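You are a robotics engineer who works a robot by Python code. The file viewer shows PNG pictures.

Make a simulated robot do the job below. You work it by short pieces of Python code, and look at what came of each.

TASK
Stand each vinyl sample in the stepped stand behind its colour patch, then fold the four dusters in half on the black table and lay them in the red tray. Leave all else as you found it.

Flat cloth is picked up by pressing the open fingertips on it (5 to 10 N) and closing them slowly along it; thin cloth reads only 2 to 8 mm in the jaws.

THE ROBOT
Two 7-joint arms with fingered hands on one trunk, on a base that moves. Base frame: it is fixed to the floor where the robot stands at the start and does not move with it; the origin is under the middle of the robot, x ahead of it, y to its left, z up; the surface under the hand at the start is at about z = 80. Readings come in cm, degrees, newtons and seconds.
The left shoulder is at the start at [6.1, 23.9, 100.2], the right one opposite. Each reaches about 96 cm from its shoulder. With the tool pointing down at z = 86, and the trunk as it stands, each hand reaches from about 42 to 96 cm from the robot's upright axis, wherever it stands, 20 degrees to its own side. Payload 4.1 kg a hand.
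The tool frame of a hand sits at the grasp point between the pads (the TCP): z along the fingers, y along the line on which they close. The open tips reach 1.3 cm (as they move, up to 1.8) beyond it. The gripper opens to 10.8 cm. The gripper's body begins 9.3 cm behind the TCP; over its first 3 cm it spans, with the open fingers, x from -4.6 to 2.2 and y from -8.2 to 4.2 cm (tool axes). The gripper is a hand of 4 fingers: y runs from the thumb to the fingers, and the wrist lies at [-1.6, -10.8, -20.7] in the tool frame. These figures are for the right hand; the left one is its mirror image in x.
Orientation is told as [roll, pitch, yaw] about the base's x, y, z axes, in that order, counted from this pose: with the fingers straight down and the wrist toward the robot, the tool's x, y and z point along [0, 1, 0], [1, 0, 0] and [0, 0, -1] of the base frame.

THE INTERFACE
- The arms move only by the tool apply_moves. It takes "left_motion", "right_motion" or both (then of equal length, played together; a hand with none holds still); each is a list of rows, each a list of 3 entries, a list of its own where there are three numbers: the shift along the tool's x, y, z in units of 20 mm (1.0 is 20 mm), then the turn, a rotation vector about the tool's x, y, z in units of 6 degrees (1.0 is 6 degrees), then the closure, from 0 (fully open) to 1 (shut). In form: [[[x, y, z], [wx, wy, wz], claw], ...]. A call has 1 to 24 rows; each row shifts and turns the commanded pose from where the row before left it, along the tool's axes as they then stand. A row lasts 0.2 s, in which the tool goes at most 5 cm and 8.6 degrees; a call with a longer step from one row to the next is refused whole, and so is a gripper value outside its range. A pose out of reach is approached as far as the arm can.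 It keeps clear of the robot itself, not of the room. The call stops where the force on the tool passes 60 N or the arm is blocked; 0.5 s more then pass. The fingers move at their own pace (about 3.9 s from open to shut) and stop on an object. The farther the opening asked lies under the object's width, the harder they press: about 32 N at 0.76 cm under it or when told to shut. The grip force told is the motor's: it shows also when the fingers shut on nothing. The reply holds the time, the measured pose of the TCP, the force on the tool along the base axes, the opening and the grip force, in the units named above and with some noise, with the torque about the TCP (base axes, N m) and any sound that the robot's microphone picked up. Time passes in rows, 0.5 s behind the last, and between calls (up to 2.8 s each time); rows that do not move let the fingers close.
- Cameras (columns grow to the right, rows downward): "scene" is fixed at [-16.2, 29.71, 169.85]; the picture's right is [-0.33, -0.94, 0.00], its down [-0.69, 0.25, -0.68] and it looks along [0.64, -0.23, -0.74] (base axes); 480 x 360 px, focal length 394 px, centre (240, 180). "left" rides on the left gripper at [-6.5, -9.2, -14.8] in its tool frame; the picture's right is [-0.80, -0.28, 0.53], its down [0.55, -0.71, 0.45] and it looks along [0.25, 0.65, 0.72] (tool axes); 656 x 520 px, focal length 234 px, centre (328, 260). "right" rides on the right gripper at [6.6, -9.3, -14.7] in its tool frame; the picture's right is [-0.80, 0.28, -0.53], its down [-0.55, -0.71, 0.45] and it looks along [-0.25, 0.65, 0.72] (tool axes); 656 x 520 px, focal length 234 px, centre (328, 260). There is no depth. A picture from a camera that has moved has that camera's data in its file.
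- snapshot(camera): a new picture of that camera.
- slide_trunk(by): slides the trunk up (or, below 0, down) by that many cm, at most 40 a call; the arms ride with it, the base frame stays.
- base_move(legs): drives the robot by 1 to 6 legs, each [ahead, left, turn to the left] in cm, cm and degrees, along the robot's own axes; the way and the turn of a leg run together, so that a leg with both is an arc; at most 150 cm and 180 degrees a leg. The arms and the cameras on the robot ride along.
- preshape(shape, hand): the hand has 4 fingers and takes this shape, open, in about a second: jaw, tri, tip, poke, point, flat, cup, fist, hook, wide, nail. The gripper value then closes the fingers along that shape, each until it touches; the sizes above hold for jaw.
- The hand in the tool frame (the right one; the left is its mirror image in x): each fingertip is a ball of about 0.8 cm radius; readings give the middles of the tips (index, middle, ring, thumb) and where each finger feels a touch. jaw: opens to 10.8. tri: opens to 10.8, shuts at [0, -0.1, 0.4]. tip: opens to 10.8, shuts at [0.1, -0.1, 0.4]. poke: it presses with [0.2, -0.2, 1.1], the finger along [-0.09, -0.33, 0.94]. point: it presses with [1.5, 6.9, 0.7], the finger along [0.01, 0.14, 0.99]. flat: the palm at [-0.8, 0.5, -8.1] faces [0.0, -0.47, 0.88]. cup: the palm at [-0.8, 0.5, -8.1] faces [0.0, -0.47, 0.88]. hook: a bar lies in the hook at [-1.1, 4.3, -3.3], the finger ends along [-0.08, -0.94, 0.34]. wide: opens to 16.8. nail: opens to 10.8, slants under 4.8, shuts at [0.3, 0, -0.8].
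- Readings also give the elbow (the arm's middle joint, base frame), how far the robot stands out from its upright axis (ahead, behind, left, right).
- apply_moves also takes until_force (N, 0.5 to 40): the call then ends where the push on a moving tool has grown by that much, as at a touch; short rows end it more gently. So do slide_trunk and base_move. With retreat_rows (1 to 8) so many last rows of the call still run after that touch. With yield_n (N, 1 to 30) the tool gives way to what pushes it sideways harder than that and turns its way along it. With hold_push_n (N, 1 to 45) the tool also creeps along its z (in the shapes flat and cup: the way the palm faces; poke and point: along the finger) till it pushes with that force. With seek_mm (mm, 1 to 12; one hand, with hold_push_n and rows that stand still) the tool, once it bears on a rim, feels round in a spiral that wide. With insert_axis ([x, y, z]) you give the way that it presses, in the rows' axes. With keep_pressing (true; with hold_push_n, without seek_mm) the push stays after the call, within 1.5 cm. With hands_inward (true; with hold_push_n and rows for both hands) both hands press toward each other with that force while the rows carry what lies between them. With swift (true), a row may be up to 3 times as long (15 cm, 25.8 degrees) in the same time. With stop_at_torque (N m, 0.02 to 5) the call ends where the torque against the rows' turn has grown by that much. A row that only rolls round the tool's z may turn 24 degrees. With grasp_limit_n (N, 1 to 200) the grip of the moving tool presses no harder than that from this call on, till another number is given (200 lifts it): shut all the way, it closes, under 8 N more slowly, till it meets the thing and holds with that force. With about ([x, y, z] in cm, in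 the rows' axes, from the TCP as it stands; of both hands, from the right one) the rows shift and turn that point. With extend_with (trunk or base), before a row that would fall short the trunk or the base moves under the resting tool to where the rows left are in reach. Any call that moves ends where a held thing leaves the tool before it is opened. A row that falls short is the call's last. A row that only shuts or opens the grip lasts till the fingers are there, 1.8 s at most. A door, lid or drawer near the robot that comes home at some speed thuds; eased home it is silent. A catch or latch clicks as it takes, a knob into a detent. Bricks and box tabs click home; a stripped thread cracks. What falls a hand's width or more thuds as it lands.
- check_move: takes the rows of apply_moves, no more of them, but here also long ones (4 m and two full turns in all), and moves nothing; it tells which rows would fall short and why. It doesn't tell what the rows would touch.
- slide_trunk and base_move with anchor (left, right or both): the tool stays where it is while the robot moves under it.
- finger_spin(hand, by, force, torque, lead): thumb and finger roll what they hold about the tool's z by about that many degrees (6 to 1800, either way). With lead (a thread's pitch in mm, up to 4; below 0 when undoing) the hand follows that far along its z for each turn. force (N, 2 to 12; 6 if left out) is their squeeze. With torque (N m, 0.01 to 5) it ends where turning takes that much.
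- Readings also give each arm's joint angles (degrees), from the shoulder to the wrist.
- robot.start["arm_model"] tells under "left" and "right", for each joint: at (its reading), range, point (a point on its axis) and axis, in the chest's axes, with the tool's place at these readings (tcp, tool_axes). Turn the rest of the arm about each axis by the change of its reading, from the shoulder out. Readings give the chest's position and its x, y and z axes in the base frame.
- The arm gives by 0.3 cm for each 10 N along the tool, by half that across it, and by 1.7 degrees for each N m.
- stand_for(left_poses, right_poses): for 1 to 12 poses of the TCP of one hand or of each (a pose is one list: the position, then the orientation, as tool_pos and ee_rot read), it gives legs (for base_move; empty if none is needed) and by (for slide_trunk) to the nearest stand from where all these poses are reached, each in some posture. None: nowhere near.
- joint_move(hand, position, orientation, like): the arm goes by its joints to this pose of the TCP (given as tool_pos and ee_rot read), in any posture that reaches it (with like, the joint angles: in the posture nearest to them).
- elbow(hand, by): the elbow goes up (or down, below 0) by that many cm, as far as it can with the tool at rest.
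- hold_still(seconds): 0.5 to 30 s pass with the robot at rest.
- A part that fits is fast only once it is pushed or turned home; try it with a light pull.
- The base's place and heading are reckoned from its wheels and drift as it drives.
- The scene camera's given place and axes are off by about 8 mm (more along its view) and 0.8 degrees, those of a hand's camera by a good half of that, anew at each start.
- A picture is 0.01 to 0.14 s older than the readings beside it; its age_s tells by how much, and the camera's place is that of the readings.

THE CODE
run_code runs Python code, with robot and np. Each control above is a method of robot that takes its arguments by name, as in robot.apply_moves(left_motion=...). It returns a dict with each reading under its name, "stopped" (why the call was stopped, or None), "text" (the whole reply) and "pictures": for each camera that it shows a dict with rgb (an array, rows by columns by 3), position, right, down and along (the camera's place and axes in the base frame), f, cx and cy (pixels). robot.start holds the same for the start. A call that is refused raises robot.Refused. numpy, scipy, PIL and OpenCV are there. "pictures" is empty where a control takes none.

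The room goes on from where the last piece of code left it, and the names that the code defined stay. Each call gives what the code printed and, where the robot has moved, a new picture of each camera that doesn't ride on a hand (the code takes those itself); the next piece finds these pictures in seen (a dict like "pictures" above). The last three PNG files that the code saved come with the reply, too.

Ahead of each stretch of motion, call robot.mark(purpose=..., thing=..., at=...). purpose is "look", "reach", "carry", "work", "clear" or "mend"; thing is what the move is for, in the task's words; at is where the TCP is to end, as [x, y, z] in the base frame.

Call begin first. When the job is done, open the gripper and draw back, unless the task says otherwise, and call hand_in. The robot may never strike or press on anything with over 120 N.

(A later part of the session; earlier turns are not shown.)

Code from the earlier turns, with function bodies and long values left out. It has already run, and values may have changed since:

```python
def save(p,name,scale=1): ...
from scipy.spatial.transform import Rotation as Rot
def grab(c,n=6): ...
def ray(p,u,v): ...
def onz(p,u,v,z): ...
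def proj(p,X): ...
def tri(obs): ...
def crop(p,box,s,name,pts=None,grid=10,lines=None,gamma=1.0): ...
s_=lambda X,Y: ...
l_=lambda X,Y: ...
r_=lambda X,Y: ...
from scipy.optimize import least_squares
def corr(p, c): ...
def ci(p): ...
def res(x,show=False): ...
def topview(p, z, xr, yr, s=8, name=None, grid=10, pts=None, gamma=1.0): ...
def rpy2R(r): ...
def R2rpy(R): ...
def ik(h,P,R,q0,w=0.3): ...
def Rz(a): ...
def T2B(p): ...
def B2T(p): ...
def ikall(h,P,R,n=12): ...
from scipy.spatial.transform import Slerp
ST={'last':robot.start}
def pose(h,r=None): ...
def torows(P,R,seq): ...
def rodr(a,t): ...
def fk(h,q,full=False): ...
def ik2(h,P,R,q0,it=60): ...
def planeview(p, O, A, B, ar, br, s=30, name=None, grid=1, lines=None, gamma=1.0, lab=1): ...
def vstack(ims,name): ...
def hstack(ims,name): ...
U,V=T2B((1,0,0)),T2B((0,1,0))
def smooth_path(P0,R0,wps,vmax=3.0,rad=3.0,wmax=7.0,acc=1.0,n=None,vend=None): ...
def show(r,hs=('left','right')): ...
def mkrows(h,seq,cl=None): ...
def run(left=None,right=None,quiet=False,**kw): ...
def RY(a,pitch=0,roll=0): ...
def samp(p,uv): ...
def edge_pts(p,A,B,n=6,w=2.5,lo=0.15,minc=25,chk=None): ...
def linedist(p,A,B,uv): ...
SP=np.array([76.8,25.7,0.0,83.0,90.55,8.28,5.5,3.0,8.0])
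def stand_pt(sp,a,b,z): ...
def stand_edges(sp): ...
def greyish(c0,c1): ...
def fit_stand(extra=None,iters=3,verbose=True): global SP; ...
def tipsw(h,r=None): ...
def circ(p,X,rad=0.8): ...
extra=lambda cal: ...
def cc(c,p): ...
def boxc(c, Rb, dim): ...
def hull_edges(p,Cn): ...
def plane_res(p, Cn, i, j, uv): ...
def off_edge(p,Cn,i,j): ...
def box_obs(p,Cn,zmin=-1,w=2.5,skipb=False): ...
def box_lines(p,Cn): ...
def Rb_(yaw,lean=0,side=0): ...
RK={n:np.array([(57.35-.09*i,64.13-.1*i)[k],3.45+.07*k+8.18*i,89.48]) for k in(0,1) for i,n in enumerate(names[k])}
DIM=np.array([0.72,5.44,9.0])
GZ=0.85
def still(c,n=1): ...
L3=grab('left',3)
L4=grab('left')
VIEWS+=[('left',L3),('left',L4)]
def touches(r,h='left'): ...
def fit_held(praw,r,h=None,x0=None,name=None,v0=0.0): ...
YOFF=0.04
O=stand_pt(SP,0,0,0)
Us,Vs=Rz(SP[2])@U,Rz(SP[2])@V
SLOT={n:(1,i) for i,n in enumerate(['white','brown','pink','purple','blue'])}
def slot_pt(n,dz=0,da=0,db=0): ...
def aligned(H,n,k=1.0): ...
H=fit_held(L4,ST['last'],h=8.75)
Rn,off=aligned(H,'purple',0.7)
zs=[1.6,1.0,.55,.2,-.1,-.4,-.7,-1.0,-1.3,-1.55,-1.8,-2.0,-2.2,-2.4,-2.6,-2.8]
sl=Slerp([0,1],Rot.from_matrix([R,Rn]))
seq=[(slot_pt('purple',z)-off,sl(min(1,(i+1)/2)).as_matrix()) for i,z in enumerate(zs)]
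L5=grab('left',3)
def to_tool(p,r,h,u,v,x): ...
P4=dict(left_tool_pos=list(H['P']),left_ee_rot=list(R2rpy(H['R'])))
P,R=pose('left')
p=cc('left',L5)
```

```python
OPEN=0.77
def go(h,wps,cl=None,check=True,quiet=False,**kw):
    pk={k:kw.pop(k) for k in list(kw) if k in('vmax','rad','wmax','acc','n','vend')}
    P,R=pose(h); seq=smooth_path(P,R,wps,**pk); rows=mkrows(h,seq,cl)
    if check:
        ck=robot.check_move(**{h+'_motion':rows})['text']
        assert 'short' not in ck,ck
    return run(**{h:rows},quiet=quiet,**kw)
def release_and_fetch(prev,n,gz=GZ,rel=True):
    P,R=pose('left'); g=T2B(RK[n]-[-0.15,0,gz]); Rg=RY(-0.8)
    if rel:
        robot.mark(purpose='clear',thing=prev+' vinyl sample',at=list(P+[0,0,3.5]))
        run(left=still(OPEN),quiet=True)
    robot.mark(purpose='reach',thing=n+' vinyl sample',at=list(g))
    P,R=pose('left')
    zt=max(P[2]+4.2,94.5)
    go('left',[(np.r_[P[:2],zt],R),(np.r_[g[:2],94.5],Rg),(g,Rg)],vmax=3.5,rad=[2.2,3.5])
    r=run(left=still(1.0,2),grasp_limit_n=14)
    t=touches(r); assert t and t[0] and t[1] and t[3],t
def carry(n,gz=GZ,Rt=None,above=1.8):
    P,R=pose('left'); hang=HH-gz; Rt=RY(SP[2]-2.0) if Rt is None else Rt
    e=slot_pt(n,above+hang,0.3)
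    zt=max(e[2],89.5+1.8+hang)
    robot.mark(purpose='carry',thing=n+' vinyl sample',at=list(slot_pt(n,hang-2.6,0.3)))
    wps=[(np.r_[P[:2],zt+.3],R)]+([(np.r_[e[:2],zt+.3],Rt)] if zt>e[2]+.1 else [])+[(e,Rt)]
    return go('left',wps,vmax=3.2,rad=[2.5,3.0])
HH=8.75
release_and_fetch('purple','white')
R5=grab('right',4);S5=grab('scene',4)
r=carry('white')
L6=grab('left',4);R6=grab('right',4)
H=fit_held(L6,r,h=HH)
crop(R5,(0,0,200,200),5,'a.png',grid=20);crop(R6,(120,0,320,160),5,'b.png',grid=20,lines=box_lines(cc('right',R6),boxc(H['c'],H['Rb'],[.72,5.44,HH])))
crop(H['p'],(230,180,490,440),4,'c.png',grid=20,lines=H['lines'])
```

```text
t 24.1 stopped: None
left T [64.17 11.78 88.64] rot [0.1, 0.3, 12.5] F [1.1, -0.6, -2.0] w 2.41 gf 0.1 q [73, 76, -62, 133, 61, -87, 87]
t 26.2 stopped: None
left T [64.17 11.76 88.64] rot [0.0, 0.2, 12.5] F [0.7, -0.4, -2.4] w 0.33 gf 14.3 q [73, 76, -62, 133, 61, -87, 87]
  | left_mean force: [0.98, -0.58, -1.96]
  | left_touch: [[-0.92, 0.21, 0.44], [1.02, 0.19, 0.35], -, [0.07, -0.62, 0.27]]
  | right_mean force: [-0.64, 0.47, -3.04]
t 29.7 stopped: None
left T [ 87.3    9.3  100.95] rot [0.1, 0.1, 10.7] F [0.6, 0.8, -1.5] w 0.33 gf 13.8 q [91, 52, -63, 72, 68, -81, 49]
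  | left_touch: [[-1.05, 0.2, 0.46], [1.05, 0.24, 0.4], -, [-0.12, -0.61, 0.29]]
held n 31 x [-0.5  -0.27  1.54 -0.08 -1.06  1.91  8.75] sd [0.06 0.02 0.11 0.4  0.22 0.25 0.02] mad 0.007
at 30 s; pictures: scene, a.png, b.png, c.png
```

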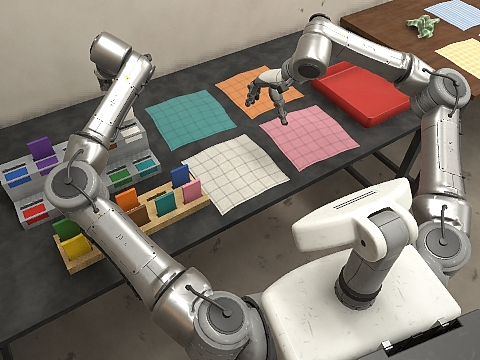

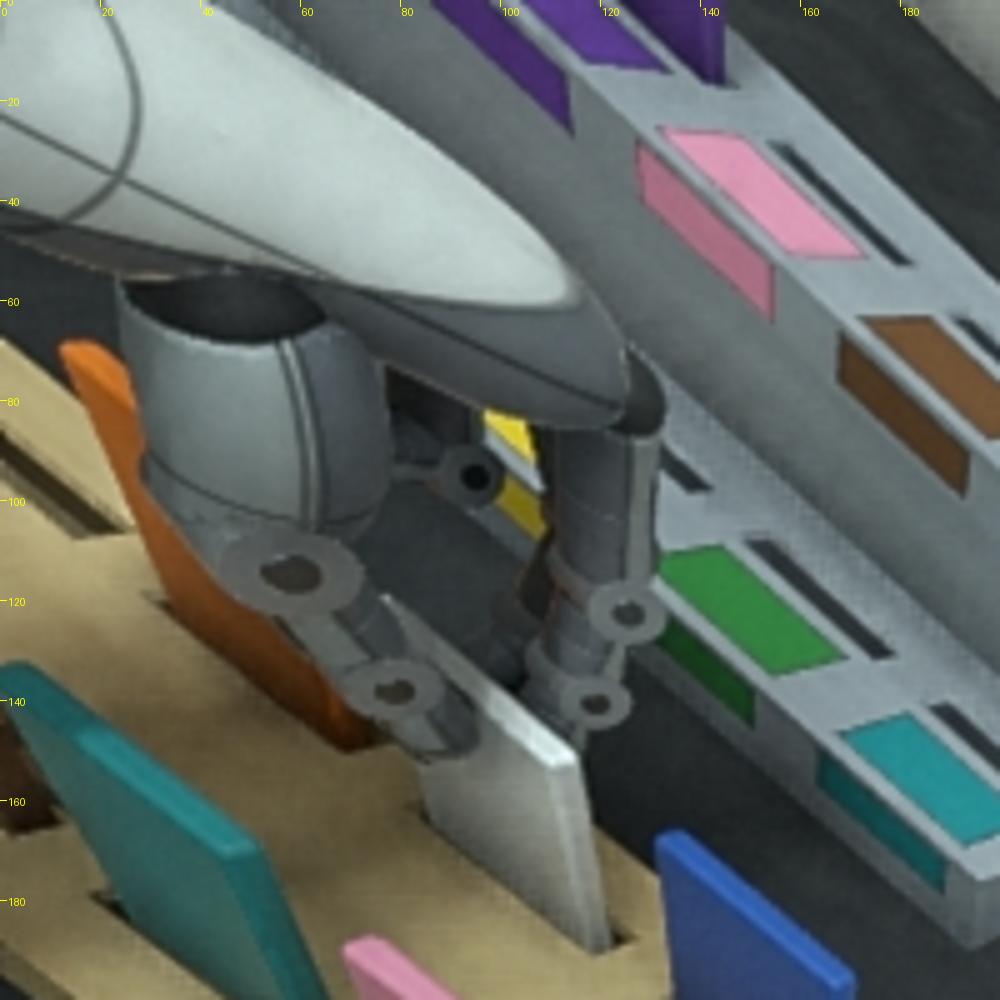

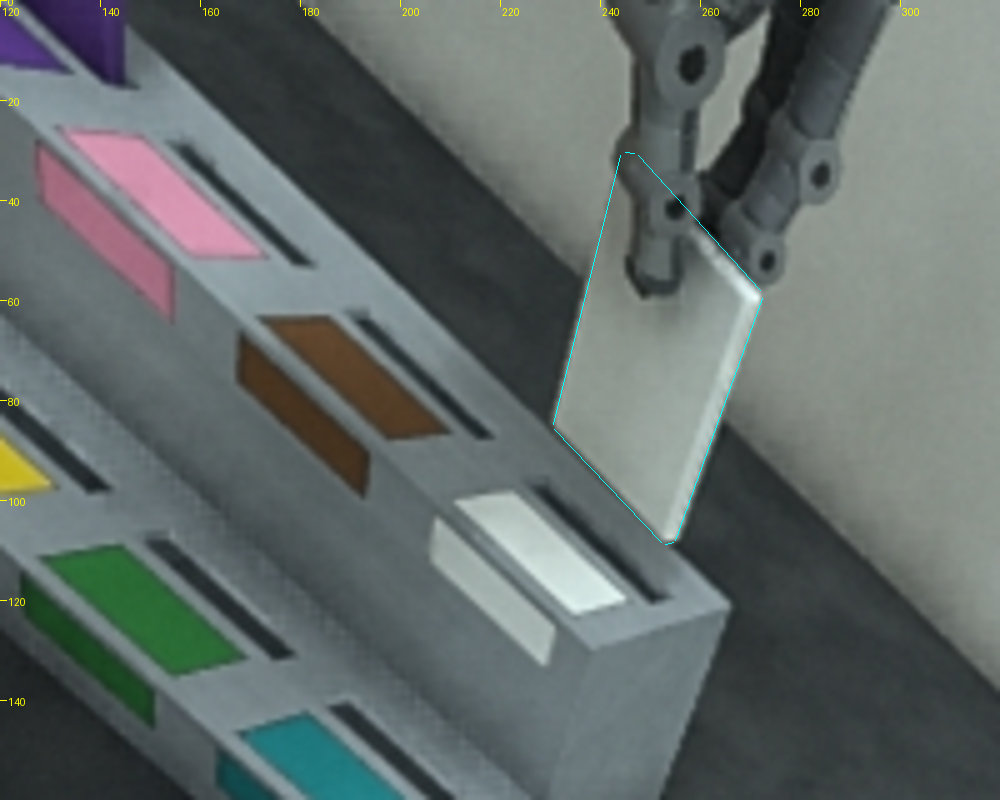

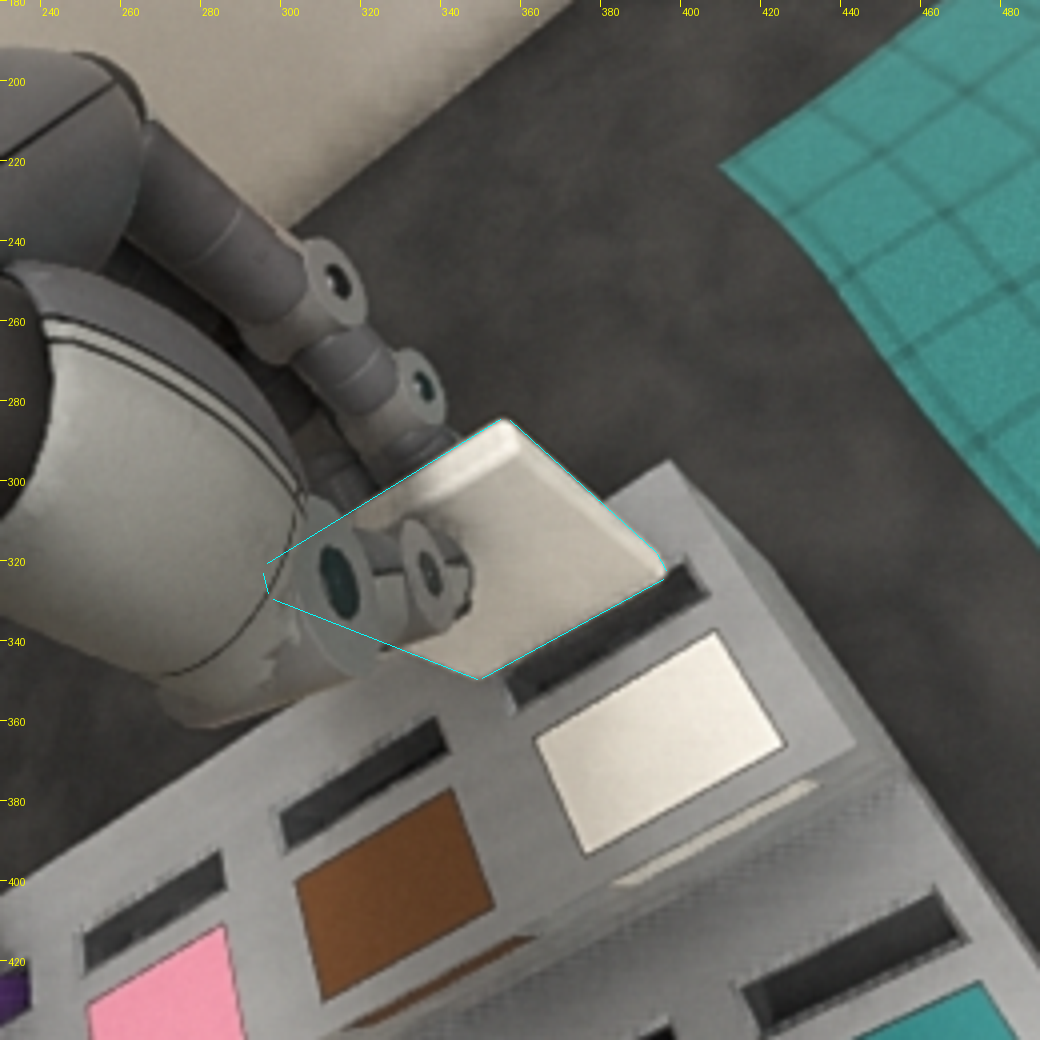

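```python
pl,pr=cc('left',L6),cc('right',R6); P,R=pose('left')
for nm,a,b in [('dip',(336.3,277),(273.4,52.4)),('pip',(314.5,250.8),(284.2,35))]:
    X,e=tri([(pl,*a),(pr,*b)]); print(nm,np.round(R.T@(X-P),2),e)
ob=box_obs(pr,boxc(H['c'],H['Rb'],[.72,5.44,HH]))
Cn=boxc(H['c'],H['Rb'],[.72,5.44,HH])
print([(int(o[0]),int(o[1]),round(plane_res(pr,Cn,*o),2)) for o in ob])
def insert(n,H,depth=2.75,Rn=None,off=None,da=0.0,lean=0.0):
    if Rn is None: Rn,off=aligned(H,n,0.7)
    P,R=pose('left'); z0=(H['bot'][2]-SP[3+SLOT[n][0]])
    zs=[z for z in [2.4,1.9,1.4,.95,.55,.2] if z<z0-.3]+[-.15,-.55,-1.0,-1.45,-1.85]
    zs+=list(np.linspace(-2.15,-depth,4)) if depth>2.3 else []
    sl=Slerp([0,1],Rot.from_matrix([R,Rn]))
    seq=[(slot_pt(n,z,da)-off,sl(min(1,(i+1)/2)).as_matrix()) for i,z in enumerate(zs)]
    print('bottom off slot (u,v,z)',np.round(B2T(H['bot']-slot_pt(n)),2),'rpy',np.round(R2rpy(Rn),1))
    r=run(left=mkrows('left',seq),until_force=7)
    P,R=pose('left'); d=SP[3+SLOT[n][0]]-(P+off)[2]; print('depth',round(d,2))
    return d
d=insert('white',H)
L5=grab('left',2); crop(L5,(230,180,490,440),3,'a.png',grid=20)
```

```text
dip [-1.95  1.09 -1.3 ] [array([-0.,  0.]), array([0., 0.])]
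pip [-2.14  1.94 -3.93] [array([ 0.1, -0.4]), array([-0.2, -0.1])]
[(5, 1, np.float64(0.07)), (5, 1, np.float64(0.07)), (5, 1, np.float64(0.07)), (5, 1, np.float64(0.07)), (5, 1, np.float64(0.08)), (5, 1, np.float64(0.08)), (5, 1, np.float64(0.06)), (5, 1, np.float64(0.06)), (5, 1, np.float64(0.08)), (3, 2, np.float64(-0.01)), (3, 2, np.float64(0.13)), (3, 2, np.float64(-0.08)), (3, 2, np.float64(-0.07)), (3, 2, np.float64(-0.06)), (3, 2, np.float64(-0.1)), (3, 2, np.float64(-0.07)), (3, 2, np.float64(-0.09)), (2, 6, np.float64(-0.03)), (2, 6, np.float64(-0.04)), (2, 6, np.float64(-0.01)), (2, 6, np.float64(-0.01)), (2, 6, np.float64(0.02)), (2, 6, np.float64(0.05)), (2, 6, np.float64(0.03)), (2, 6, np.float64(0.04)), (2, 6, np.float64(0.04)), (2, 6, np.float64(0.05)), (4, 5, np.float64(-0.15)), (4, 5, np.float64(-0.16)), (4, 5, np.float64(-0.15)), (4, 5, np.float64(-0.15)), (4, 5, np.float64(-0.15)), (4, 5, np.float64(-0.14)), (4, 5, np.float64(-0.14))]
bottom off slot (u,v,z) [-0.11 -0.13  2.24] rpy [-1.3  0.8 13. ]
t 33.0 stopped: None
left T [87.51  9.58 96.24] rot [-1.2, 0.4, 13.0] F [1.1, -0.4, 2.6] w 0.36 gf 13.7 q [87, 54, -64, 75, 66, -78, 54]
  | left_touch: [[-0.96, 0.25, 0.39], [0.96, 0.18, 0.44], -, [-0.06, -0.6, 0.3]]
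depth 2.47
at 33 s; pictures: scene, a.png
```

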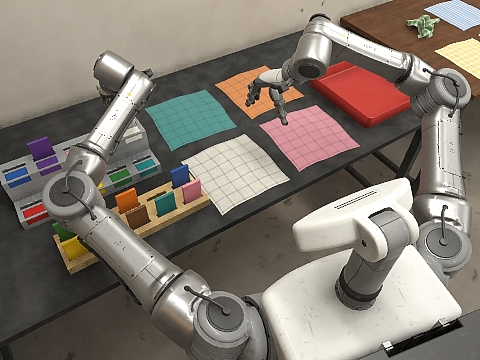

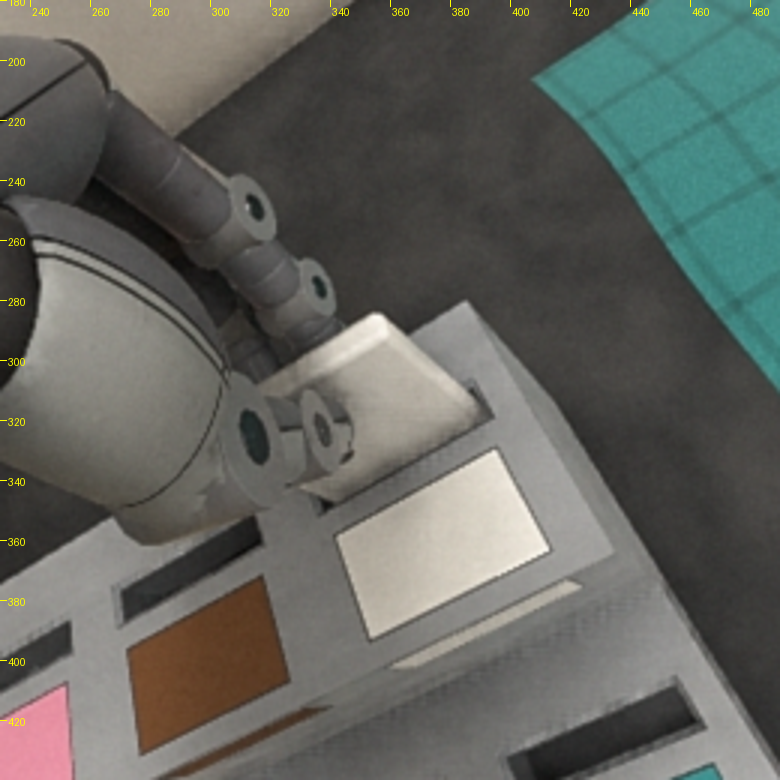

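```python
def carry(n,gz=GZ,Rt=None,above=1.8,da=0.3):
    P,R=pose('left'); hang=HH-gz-0.1; Rt=RY(SP[2]-1.0,0,-0.6) if Rt is None else Rt
    e=slot_pt(n,above+hang,da)
    zt=max(e[2],89.5+2.0+hang)
    robot.mark(purpose='carry',thing=n+' vinyl sample',at=list(slot_pt(n,hang-2.5,0.3)))
    wps=[(np.r_[P[:2],zt+.3],R)]+([(np.r_[e[:2],zt+.3],Rt)] if zt>e[2]+.1 else [])+[(e,Rt)]
    return go('left',wps,vmax=3.2,rad=[2.5,3.0])
def held(r):
    Lx=grab('left',4); H=fit_held(Lx,r,h=HH); crop(H['p'],(260,220,460,420),3,'b.png',grid=20,lines=H['lines'])
    x=H['x']; assert len(H['pts'])>=18 and abs(x[1])<.6 and abs(x[3])<6 and abs(x[4])<5 and abs(x[5])<5,'check fit'
    return H
def upper(prev,n):
    release_and_fetch(prev,n); r=carry(n); H=held(r); d=insert(n,H,depth=2.7)
    crop(grab('left',2),(260,220,460,420),3,'a.png',grid=20); return d
d=upper('white','brown')
```

```text
t 39.8 stopped: None
left T [57.36 19.87 88.27] rot [0.0, 0.1, 12.4] F [0.3, 0.0, -3.3] w 2.48 gf 0.1 q [35, 60, -10, 144, 56, -115, 69]
t 42.1 stopped: None
left T [57.38 19.85 88.28] rot [0.0, 0.0, 12.4] F [0.5, 0.5, -3.2] w 0.3 gf 14.2 q [35, 60, -10, 144, 56, -115, 69]
  | left_mean force: [0.34, 0.25, -3.14]
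  | left_touch: [[-0.98, 0.12, 0.47], [0.99, 0.04, 0.43], -, [0.0, -0.62, 0.35]]
  | right_mean force: [-0.74, -2.34, -2.43]
t 46.0 stopped: None
left T [ 87.29  17.74 100.71] rot [-0.6, 0.2, 12.3] F [-0.5, 2.5, -0.8] w 0.26 gf 13.9 q [80, 55, -44, 73, 60, -88, 41]
  | left_touch: [[-0.95, 0.1, 0.51], [0.86, 0.21, 0.37], -, [-0.09, -0.76, 0.22]]
held n 30 x [-0.42 -0.18  1.71 -1.74  1.3   2.16  8.75] sd [0.06 0.02 0.1  0.35 0.23 0.2  0.02] mad 0.004
bottom off slot (u,v,z) [-0.4   0.15  2.17] rpy [-1.7 -0.8 14.7]
t 49.2 stopped: None
left T [87.53 17.75 95.99] rot [-2.0, -1.2, 14.5] F [-0.8, 0.6, 0.4] w 0.17 gf 14.1 q [74, 56, -44, 78, 56, -84, 46]
  | left_touch: [[-1.02, 0.04, 0.38], [0.86, 0.24, 0.38], -, [-0.18, -0.69, 0.31]]
depth 2.56
at 49 s; pictures: scene, b.png, a.png
```

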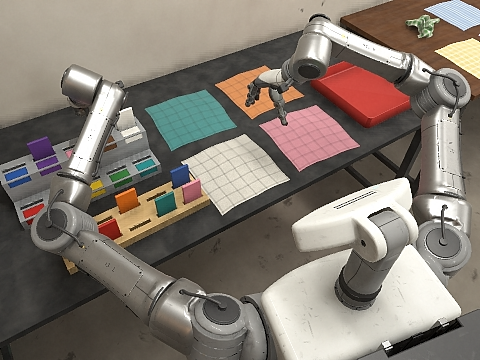

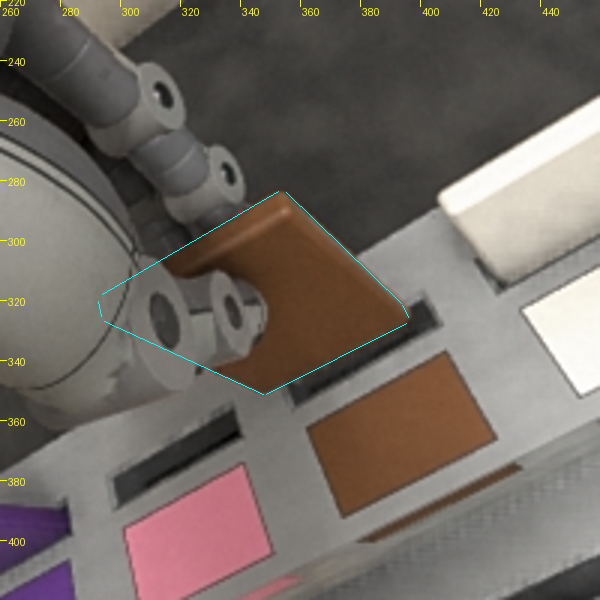

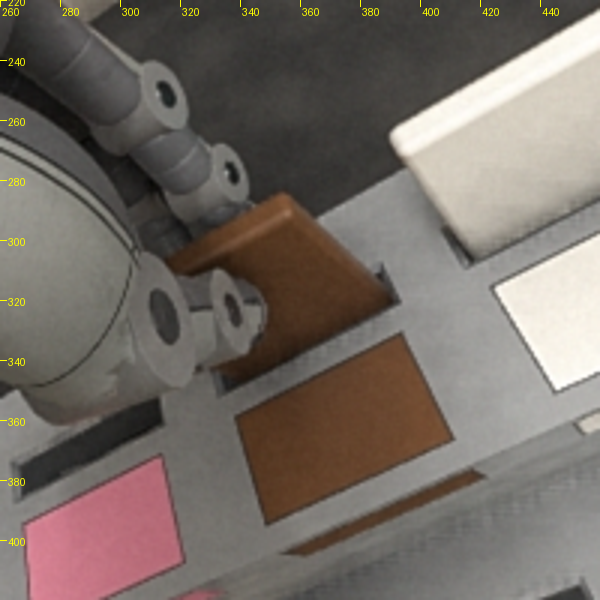

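```python
def chest(r=None):
    r=r or ST['last']; return np.array(r['chest position']),np.array(r['chest axes']).T
def manifold(h,P,R,q0,step=6,n=25):
    c,A=chest(); Pc,Rc_=A.T@(P-c),A.T@R; out=[]
    def solve(q):
        for k in range(30):
            p,r,pts,axs=fk(h,q,True); E=Rc_@r.T; w=0.5*np.array([E[2,1]-E[1,2],E[0,2]-E[2,0],E[1,0]-E[0,1]])
            e=np.r_[Pc-p,30*w]; J=np.r_[np.cross(axs,p-pts).T,30*axs.T]
            dq=np.degrees(J.T@np.linalg.solve(J@J.T+.2*np.eye(6),e)); q=q+dq*min(1,10/max(np.abs(dq).max(),1e-9))
            if np.linalg.norm(e)<1e-3: break
        return q,np.linalg.svd(J)[2][-1],pts
    q0,n0,_=solve(np.array(q0,float))
    for sg in (-1,1):
        q=q0.copy(); d=sg*n0; L=[]
        for i in range(n):
            q,nn,pts=solve(q+step*d); d=nn*np.sign(nn@d); L.append((q.copy(),A@pts[3]+c))
        out+=L[::-1] if sg<0 else L
    return out
for n in ('pink','yellow'):
    print(n)
    for q,e in manifold('left',T2B(RK[n]-[-.15,0,GZ]),RY(-.8),[73,76,-62,133,61,-87,87],14,7): print(np.round(q),np.round(B2T(e)))
P,R=pose('left');print(ST['last']['left_elbow'])
for n in ('pink','blue','teal','red','yellow'):
    g=T2B(RK[n]-[-.15,0,GZ]);Rg=RY(-.8)
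    seq=smooth_path(P,R,[(P+[0,0,4.2],R),(np.r_[g[:2],94.5],Rg),(g,Rg)],vmax=3.5,rad=[2.2,3.5])
    print(n,robot.check_move(left_motion=mkrows('left',seq,OPEN))['text'].split('\n')[0])
```

```text
pink
[  50.   23.  -23.  134.   26. -139.   63.] [46. 23. 80.]
[  51.   29.  -26.  135.   34. -136.   71.] [47. 26. 82.]
[  53.   36.  -30.  137.   42. -131.   78.] [48. 29. 85.]
[  56.   42.  -35.  138.   48. -126.   85.] [49. 32. 88.]
[  60.   49.  -41.  138.   53. -119.   91.] [49. 35. 92.]
[  65.   55.  -48.  139.   57. -112.   95.] [49. 37. 97.]
[  71.   60.  -55.  140.   60. -106.   99.] [ 48.  38. 101.]
[ 86.  66. -73. 140.  62. -93. 105.] [ 47.  40. 109.]
[ 94.  68. -83. 140.  63. -87. 108.] [ 46.  39. 112.]
[102.  69. -93. 141.  63. -82. 110.] [ 45.  39. 116.]
[ 110.   69. -102.  140.   63.  -76.  112.] [ 44.  38. 119.]
[ 117.   68. -112.  140.   63.  -70.  115.] [ 43.  37. 122.]
[ 125.   66. -121.  140.   62.  -64.  117.] [ 42.  35. 125.]
[ 132.   62. -131.  140.   62.  -58.  120.] [ 40.  33. 128.]
yellow
[ 127.  121. -129.  138.   65.  -62.   59.] [ 18.  58. 109.]
[ 117.  120. -120.  139.   66.  -59.   60.] [ 18.  58. 110.]
[ 106.  120. -110.  139.   66.  -57.   61.] [ 18.  57. 112.]
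[  96.  119. -101.  139.   67.  -55.   62.] [ 18.  57. 113.]
[ 86. 119. -91. 139.  67. -54.  62.] [ 18.  57. 114.]
[ 76. 120. -82. 139.  68. -52.  63.] [ 18.  57. 114.]
[ 66. 120. -73. 139.  68. -50.  64.] [ 18.  56. 116.]
[ 45. 122. -55. 138.  69. -44.  66.] [ 18.  55. 118.]
[ 35. 125. -47. 138.  69. -41.  68.] [ 18.  54. 120.]
[ 25. 128. -40. 137.  68. -36.  70.] [ 18.  52. 122.]
[ 16. 133. -35. 137.  66. -29.  74.] [ 18.  50. 125.]
[  9. 138. -33. 136.  62. -22.  80.] [ 19.  48. 127.]
[  4. 142. -33. 135.  56. -16.  87.] [ 19.  45. 129.]
[  1. 145. -34. 134.  47. -11.  96.] [ 20.  44. 130.]
[39.8, 46.6, 101.8]
pink every row is in reach
blue every row is in reach
teal every row is in reach
red every row is in reach
yellow every row is in reach
at 49 s; pictures: scene
```

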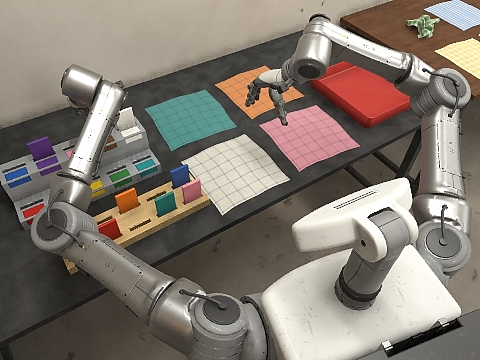

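```python
P,R=pose('left')
robot.mark(purpose='clear',thing='brown vinyl sample',at=list(P))
run(left=still(OPEN),quiet=True)
robot.mark(purpose='reach',thing='pink vinyl sample',at=list(T2B(RK['pink']-[0,0,GZ])))
r=robot.elbow(hand='left',by=14);ST['last']=r;show(r,['left']);print(r['left_elbow'])
release_and_fetch('brown','pink',rel=False);print(ST['last']['left_elbow'])
r=carry('pink'); H=held(r); d=insert('pink',H,depth=2.7);print(ST['last']['left_elbow'])
crop(grab('left',2),(260,220,460,420),3,'a.png',grid=20)
```

```text
t 52.5 stopped: None
left T [87.57 17.73 95.86] rot [-1.9, -1.0, 14.5] F [-2.0, 0.6, -2.5] w 2.64 gf 0.1 q [102, 66, -97, 81, 82, -58, 57]
[36.4, 46.9, 115.5]
t 56.7 stopped: None
left T [57.6   3.44 88.67] rot [0.0, -0.3, 12.4] F [0.8, -0.2, 0.1] w 2.64 gf 0.0 q [106, 69, -98, 141, 63, -79, 112]
t 59.0 stopped: None
left T [57.59  3.46 88.68] rot [0.1, -0.3, 12.4] F [0.9, 0.1, 0.5] w 0.33 gf 14.1 q [106, 69, -98, 141, 63, -79, 112]
  | left_mean force: [0.82, -0.05, 0.36]
  | left_touch: [[-0.98, 0.33, 0.39], [0.77, 0.22, 0.46], -, [-0.06, -0.57, 0.25]]
  | right_mean force: [0.24, -1.35, -2.35]
[34.4, 47.8, 117.7]
t 63.3 stopped: None
left T [ 87.39  25.93 100.55] rot [-0.6, 0.4, 12.1] F [-0.8, -0.2, -1.9] w 0.2 gf 14.0 q [103, 70, -93, 74, 90, -63, 40]
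  | left_touch: [[-1.0, 0.37, 0.45], [0.91, 0.12, 0.47], -, [-0.01, -0.53, 0.33]]
held n 31 x [-0.52 -0.26  1.51  6.2  -0.05  0.52  8.75] sd [0.04 0.02 0.07 0.34 0.18 0.19 0.02] mad 0.003
Traceback (most recent call last):
  File "code26", line 8, in <module>
    r=carry('pink'); H=held(r); d=insert('pink',H,depth=2.7);print(ST['last']['left_elbow'])
                       ~~~~^^^
  File "code24", line 11, in held
    x=H['x']; assert len(H['pts'])>=18 and abs(x[1])<.6 and abs(x[3])<6 and abs(x[4])<5 and abs(x[5])<5,'check fit'
                     ^^^^^^^^^^^^^^^^^^^^^^^^^^^^^^^^^^^^^^^^^^^^^^^^^^^^^^^^^^^^^^^^^^^^^^^^^^^^^^^^^^
AssertionError: check fit
at 63 s; pictures: scene, b.png
```

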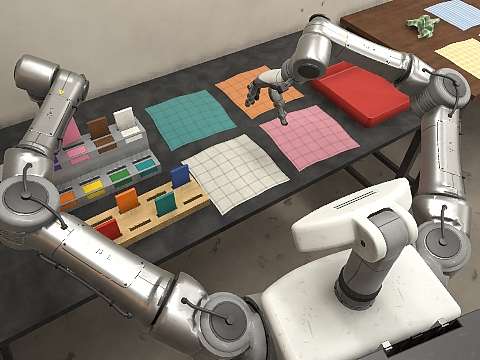

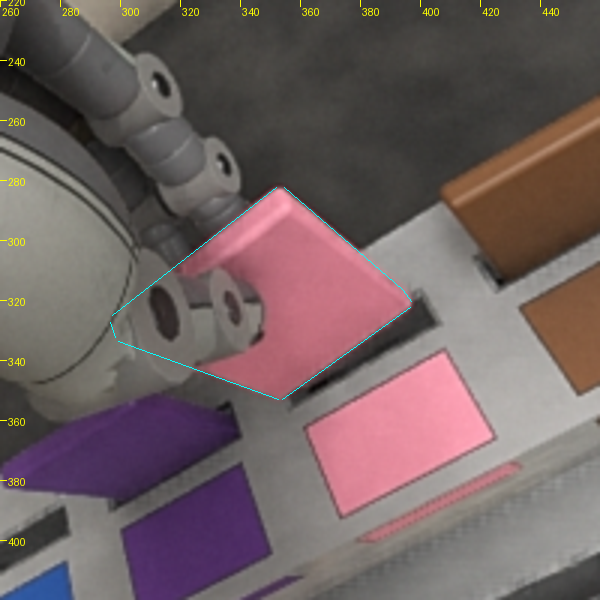

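```python
def fit_held(praw,r,h=None,gz=None,free=False):
    p=cc('left',praw); P,R=pose('left',r); ft=np.array(r['left_fingertips']); gz=GZA[0] if gz is None else gz
    yc=((ft[0,1]+ft[1,1])/2+ft[3,1])/2+YOFF
    B=R@np.array([[0,1,0],[1,0,0],[0,0,-1.]])
    def box(x):
        Rb=B@Rot.from_euler('zxy',[x[3],x[5],x[4]],degrees=True).as_matrix()
        c=P+B@np.array([x[0],x[1],-0.35])+Rb@np.array([0,0,x[2]])
        return c,Rb,boxc(c,Rb,[DIM[0]+2*x[7],DIM[1]+2*x[7],x[6]])
    x=np.array([yc,0,gz+.35,0,0,0,h,0.03])
    for it,w in enumerate((5,3.5,2.5,2.5)):
        Cn=box(x)[2]
        ob=[o for o in box_obs(p,Cn,w=w) if not(o[2][0]<322 or (o[2][0]<351 and 305<o[2][1]<340.5))]
        def f(y):
            Cn=box(y)[2]; e=np.array([plane_res(p,Cn,*o)/.03 for o in ob]); e=np.sign(e)*np.sqrt(2*(np.sqrt(1+e*e)-1)) if it<2 else np.sign(e)*np.sqrt(np.log1p(e*e))
            return np.r_[e,(y[0]-yc)/.05,y[1]/.15,(y[2]-gz-.35-y[7])/.1,y[3]/4,y[4]/5,y[5]/2,(y[6]-h)/(1 if free else .05),(y[7]-.03)/.06]
        so=least_squares(f,x); x=so.x
    c,Rb,Cn=box(x)
    print('held n',len(ob),'yc',round(yc,2),'x',np.round(x,2),'mad',np.round(np.median(np.abs(so.fun))*.03,3))
    return dict(x=x,c=c,Rb=Rb,bot=c-Rb[:,2]*x[6],lines=box_lines(p,Cn),pts=[o[2] for o in ob],p=p,P=P,R=R)
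GZA=[0.8]
Lx=grab('left',6); r=ST['last']
H=fit_held(Lx,r,8.9,free=True); print(B2T(H['bot']-slot_pt('pink')))
H=fit_held(Lx,r,9.0); print(B2T(H['bot']-slot_pt('pink')))
Rx=grab('right',4); pr=cc('right',Rx)
crop(pr,(100,0,240,100),7,'a.png',lines=box_lines(pr,boxc(H['c'],H['Rb'],[.72,5.44,9.0])))
```

```text
held n 31 yc -0.2 x [-0.27 -0.1   1.07  6.04  0.18  0.43  8.77  0.05] mad 0.004
[-0.09845352  0.01163191  1.34729352]
held n 31 yc -0.2 x [-0.27 -0.09  1.08  6.16 -0.55  0.75  9.    0.06] mad 0.003
[-0.00277838  0.06287829  1.12570786]
at 63 s; pictures: a.png
```

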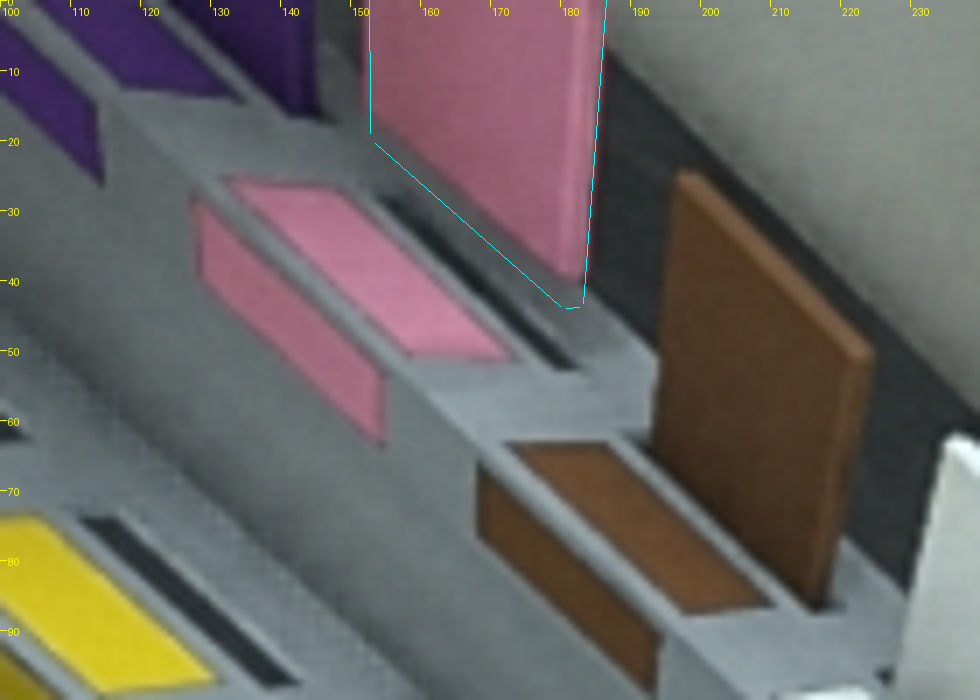

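```python
HH=8.42
H=fit_held(Lx,r,HH)
Cn=boxc(H['c'],H['Rb'],[.72,5.44,HH]); print([(int(o[0]),int(o[1]),round(float(plane_res(pr,Cn,*o)),2)) for o in box_obs(pr,Cn)][::3])
d=insert('pink',H,depth=2.7);print(ST['last']['left_elbow'])
crop(grab('left',2),(260,220,460,420),3,'a.png',grid=20)
```

```text
held n 31 yc -0.2 x [-0.26 -0.11  1.06  5.84  1.39 -0.08  8.42  0.04] mad 0.005
[(5, 1, 0.06), (2, 6, 0.04), (2, 6, 0.05), (4, 5, -0.08), (4, 5, -0.08), (4, 5, -0.07)]
bottom off slot (u,v,z) [-0.25 -0.07  1.69] rpy [-0.1 -0.9  7.1]
t 66.3 stopped: None
left T [87.53 25.89 96.36] rot [-0.2, -1.0, 6.9] F [-0.9, 0.4, 2.8] w 0.26 gf 13.9 q [100, 72, -94, 78, 89, -56, 37]
  | left_touch: [[-1.05, 0.23, 0.42], [1.04, 0.0, 0.41], -, [0.03, -0.61, 0.27]]
depth 2.52
[33.4, 50.2, 114.8]
at 66 s; pictures: scene, a.png
```

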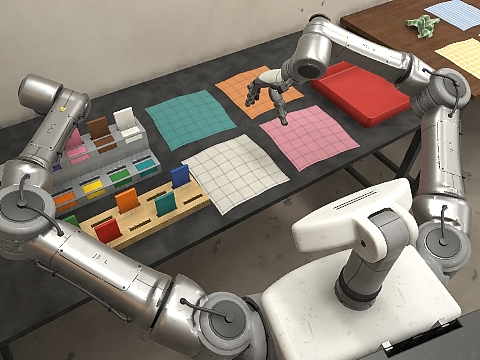

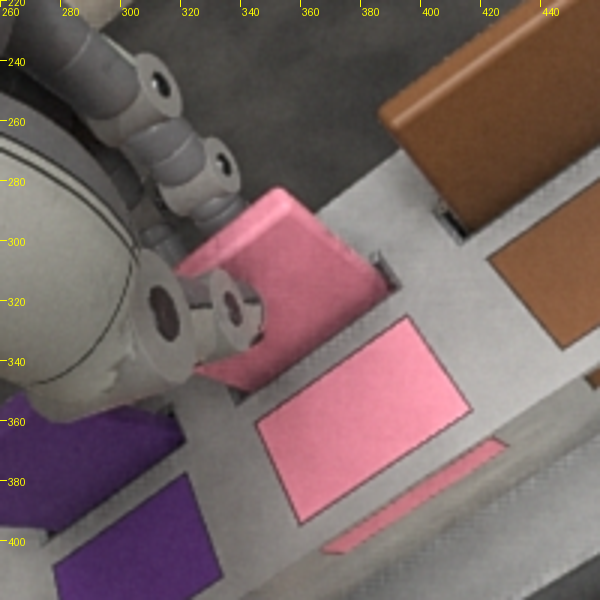

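```python
def release_and_fetch(prev,n,gz=GZ,rel=True,back=0.0):
    P,R=pose('left'); g=T2B(RK[n]-[-0.15,0,gz]); Rg=RY(-0.8)
    if rel:
        robot.mark(purpose='clear',thing=prev+' vinyl sample',at=list(P+[0,0,3.5]))
        run(left=still(OPEN),quiet=True)
    robot.mark(purpose='reach',thing=n+' vinyl sample',at=list(g))
    P,R=pose('left')
    zt=max(P[2]+4.2,94.5)
    go('left',[(np.r_[P[:2],zt],R),(np.r_[g[:2],94.5],Rg),(g,Rg)],vmax=3.5,rad=[2.2,3.5])
    r=run(left=still(1.0,2),grasp_limit_n=14)
    GZA[0]=RK[n][2]-r['left_tool_pos'][2]
    t=touches(r); assert t and t[0] and t[1] and t[3],t
def carry(n,Rt=None,above=1.7,da=0.3,front=False):
    P,R=pose('left'); hang=HH-GZA[0]; Rt=RY(SP[2]-1.0,0,-0.4) if Rt is None else Rt
    e=slot_pt(n,above+hang,da)
    zt=max(e[2],89.5+2.0+hang)
    robot.mark(purpose='carry',thing=n+' vinyl sample',at=list(slot_pt(n,hang-2.5,0.3)))
    wps=[(np.r_[P[:2],zt+.3],R)]+([(e-5*U+[0,0,.3],Rt)] if front else [])+([(np.r_[e[:2],zt+.3],Rt)] if zt>e[2]+.1 else [])+[(e,Rt)]
    return go('left',wps,vmax=3.4,rad=[2.5,3.5,3.0])
def held(r):
    Lx=grab('left',4); H=fit_held(Lx,r,h=HH); crop(H['p'],(260,220,460,420),3,'b.png',grid=20,lines=H['lines'])
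    x=H['x']; assert len(H['pts'])>=18 and abs(x[1])<.6 and abs(x[3])<9 and abs(x[4])<5 and abs(x[5])<5,'check fit'
    return H
release_and_fetch('pink','blue');print(ST['last']['left_elbow'])
r=carry('blue',front=True); H=held(r); d=insert('blue',H,depth=2.65);print(ST['last']['left_elbow'])
crop(grab('left',2),(260,220,460,420),3,'a.png',grid=20)
```

```text
t 72.8 stopped: None
left T [64.34  3.47 88.58] rot [0.1, -0.1, 12.5] F [0.3, -0.3, -0.9] w 2.44 gf 0.1 q [104, 67, -99, 129, 63, -74, 103]
t 74.7 stopped: None
left T [64.34  3.45 88.58] rot [0.1, -0.1, 12.5] F [0.0, -0.6, -0.2] w 0.2 gf 14.2 q [104, 67, -99, 129, 63, -74, 103]
  | left_mean force: [0.13, -0.34, -0.51]
  | left_touch: [[-0.91, 0.41, 0.52], [0.96, 0.42, 0.29], -, [-0.06, -0.42, 0.31]]
  | right_mean force: [0.21, 0.07, -1.79]
[35.4, 47.4, 116.7]
t 80.1 stopped: None
left T [ 87.46  42.25 100.28] rot [-0.5, 0.1, 12.2] F [1.5, -0.1, -1.4] w 0.2 gf 14.0 q [100, 76, -93, 58, 100, -61, 16]
  | left_touch: [[-0.89, 0.41, 0.39], [1.0, 0.44, 0.39], -, [-0.08, -0.39, 0.27]]
held n 30 yc 0.02 x [-0.02 -0.02  1.18 -0.88  0.95  0.86  8.42  0.03] mad 0.005
bottom off slot (u,v,z) [0.06 0.1  1.53] rpy [-0.8 -0.6 13.8]
t 83.1 stopped: None
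left T [87.34 42.15 96.22] rot [-1.0, -0.6, 13.6] F [-0.3, 0.6, -1.6] w 0.23 gf 14.0 q [96, 79, -94, 65, 97, -56, 22]
  | left_touch: [[-0.92, 0.45, 0.4], [1.03, 0.43, 0.39], -, [-0.14, -0.34, 0.35]]
depth 2.53
[30.1, 53.3, 113.8]
at 83 s; pictures: scene, b.png, a.png
```

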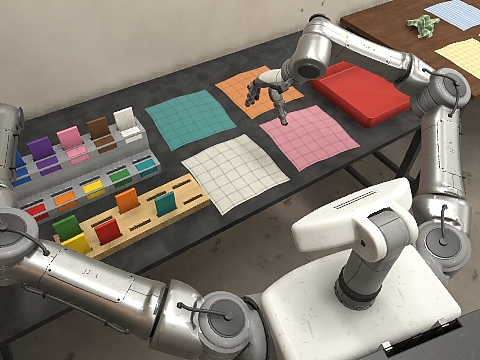

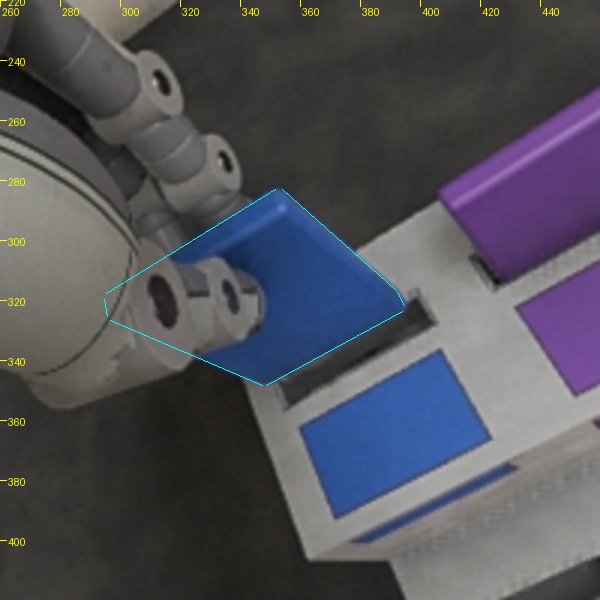

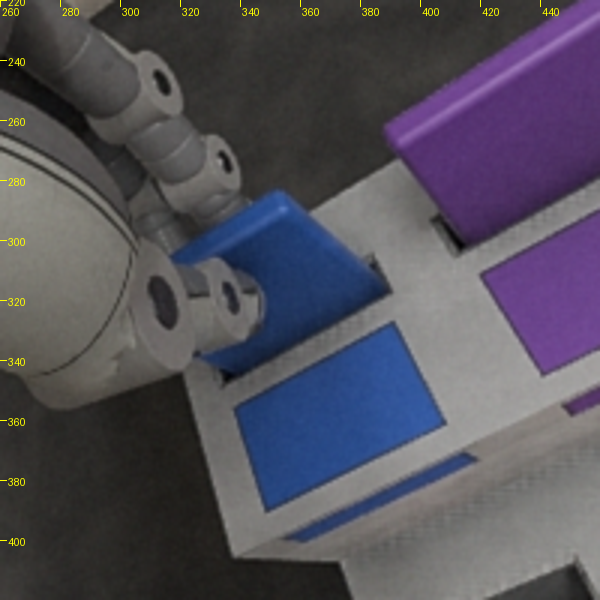

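```python
def carry_low(n,above=1.7,front=False):
    P,R=pose('left'); hang=HH-GZA[0]; Rt=RY(SP[2]-1.0,-2.5,-0.4)
    e=slot_pt(n,above+hang,0.15-hang*np.sin(np.radians(2.5)))
    robot.mark(purpose='carry',thing=n+' vinyl sample',at=list(slot_pt(n,hang-2.5,-0.1)))
    wps=[(np.r_[P[:2],e[2]+.5],R)]+([(e-4.5*U+[0,0,.4],Rt)] if front else [])+[(e,Rt)]
    return go('left',wps,vmax=3.2,rad=[1.8,3.0])
def insert_low(n,H,depth=2.55,lean=-2.3):
    E=Rot.from_matrix(Rb_(SP[2],lean)@H['Rb'].T).as_rotvec(); E[:2]*=0.8
    Rn=Rot.from_rotvec(E).as_matrix()@H['R']; off=Rn@H['R'].T@(H['bot']-H['P'])
    return insert(n,H,depth,Rn,off,da=0.03)
release_and_fetch('blue','green',gz=0.7);print(ST['last']['left_elbow'])
r=carry_low('green'); H=held(r); d=insert_low('green',H);print(ST['last']['left_elbow'])
crop(grab('left',2),(260,200,460,400),4,'a.png',grid=20)
crop(grab('right',3),(80,0,280,200),5,'c.png',grid=20)
```

```text
t 87.5 stopped: None
left T [63.86 36.18 88.7 ] rot [0.0, -0.3, 12.4] F [0.7, 1.4, -1.4] w 2.38 gf 0.1 q [92, 111, -97, 129, 68, -53, 60]
t 89.4 stopped: None
left T [63.91 36.18 88.69] rot [0.0, -0.3, 12.4] F [1.0, 1.4, -0.5] w 0.23 gf 13.5 q [92, 110, -97, 129, 68, -53, 60]
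  | left_mean force: [0.76, 1.47, -0.93]
  | left_touch: [[-1.0, 0.28, 0.49], [1.02, 0.34, 0.34], -, [-0.19, -0.44, 0.36]]
  | right_mean force: [0.32, -0.89, -0.55]
[10.1, 60.0, 113.1]
t 92.5 stopped: None
left T [78.89 17.68 92.89] rot [-0.3, -2.2, 12.1] F [1.2, -0.8, -1.8] w 0.2 gf 13.6 q [101, 77, -98, 105, 71, -60, 71]
  | left_touch: [[-0.95, 0.26, 0.36], [0.91, 0.33, 0.4], -, [-0.11, -0.54, 0.25]]
held n 30 yc -0.09 x [-0.12  0.06  1.09  0.04  1.62  1.5   8.42  0.01] mad 0.004
bottom off slot (u,v,z) [-0.26  0.23  1.59] rpy [-1.3 -3.6 12.9]
t 94.7 stopped: stopped in row 8 (left hand): the force on the tool changed by as much as was asked; the commanded pose now lies on the row's line, as far along as the tool got
left T [78.96 17.67 90.39] rot [-0.9, -3.8, 13.1] F [-2.7, 0.9, -0.1] w 0.17 gf 13.7 q [98, 77, -98, 107, 65, -58, 76]
  | left_touch: [[-1.01, 0.28, 0.35], [0.88, 0.18, 0.39], -, [-0.03, -0.5, 0.21]]
depth 0.91
[31.1, 52.5, 114.0]
at 95 s; pictures: scene, b.png, a.png, c.png
```

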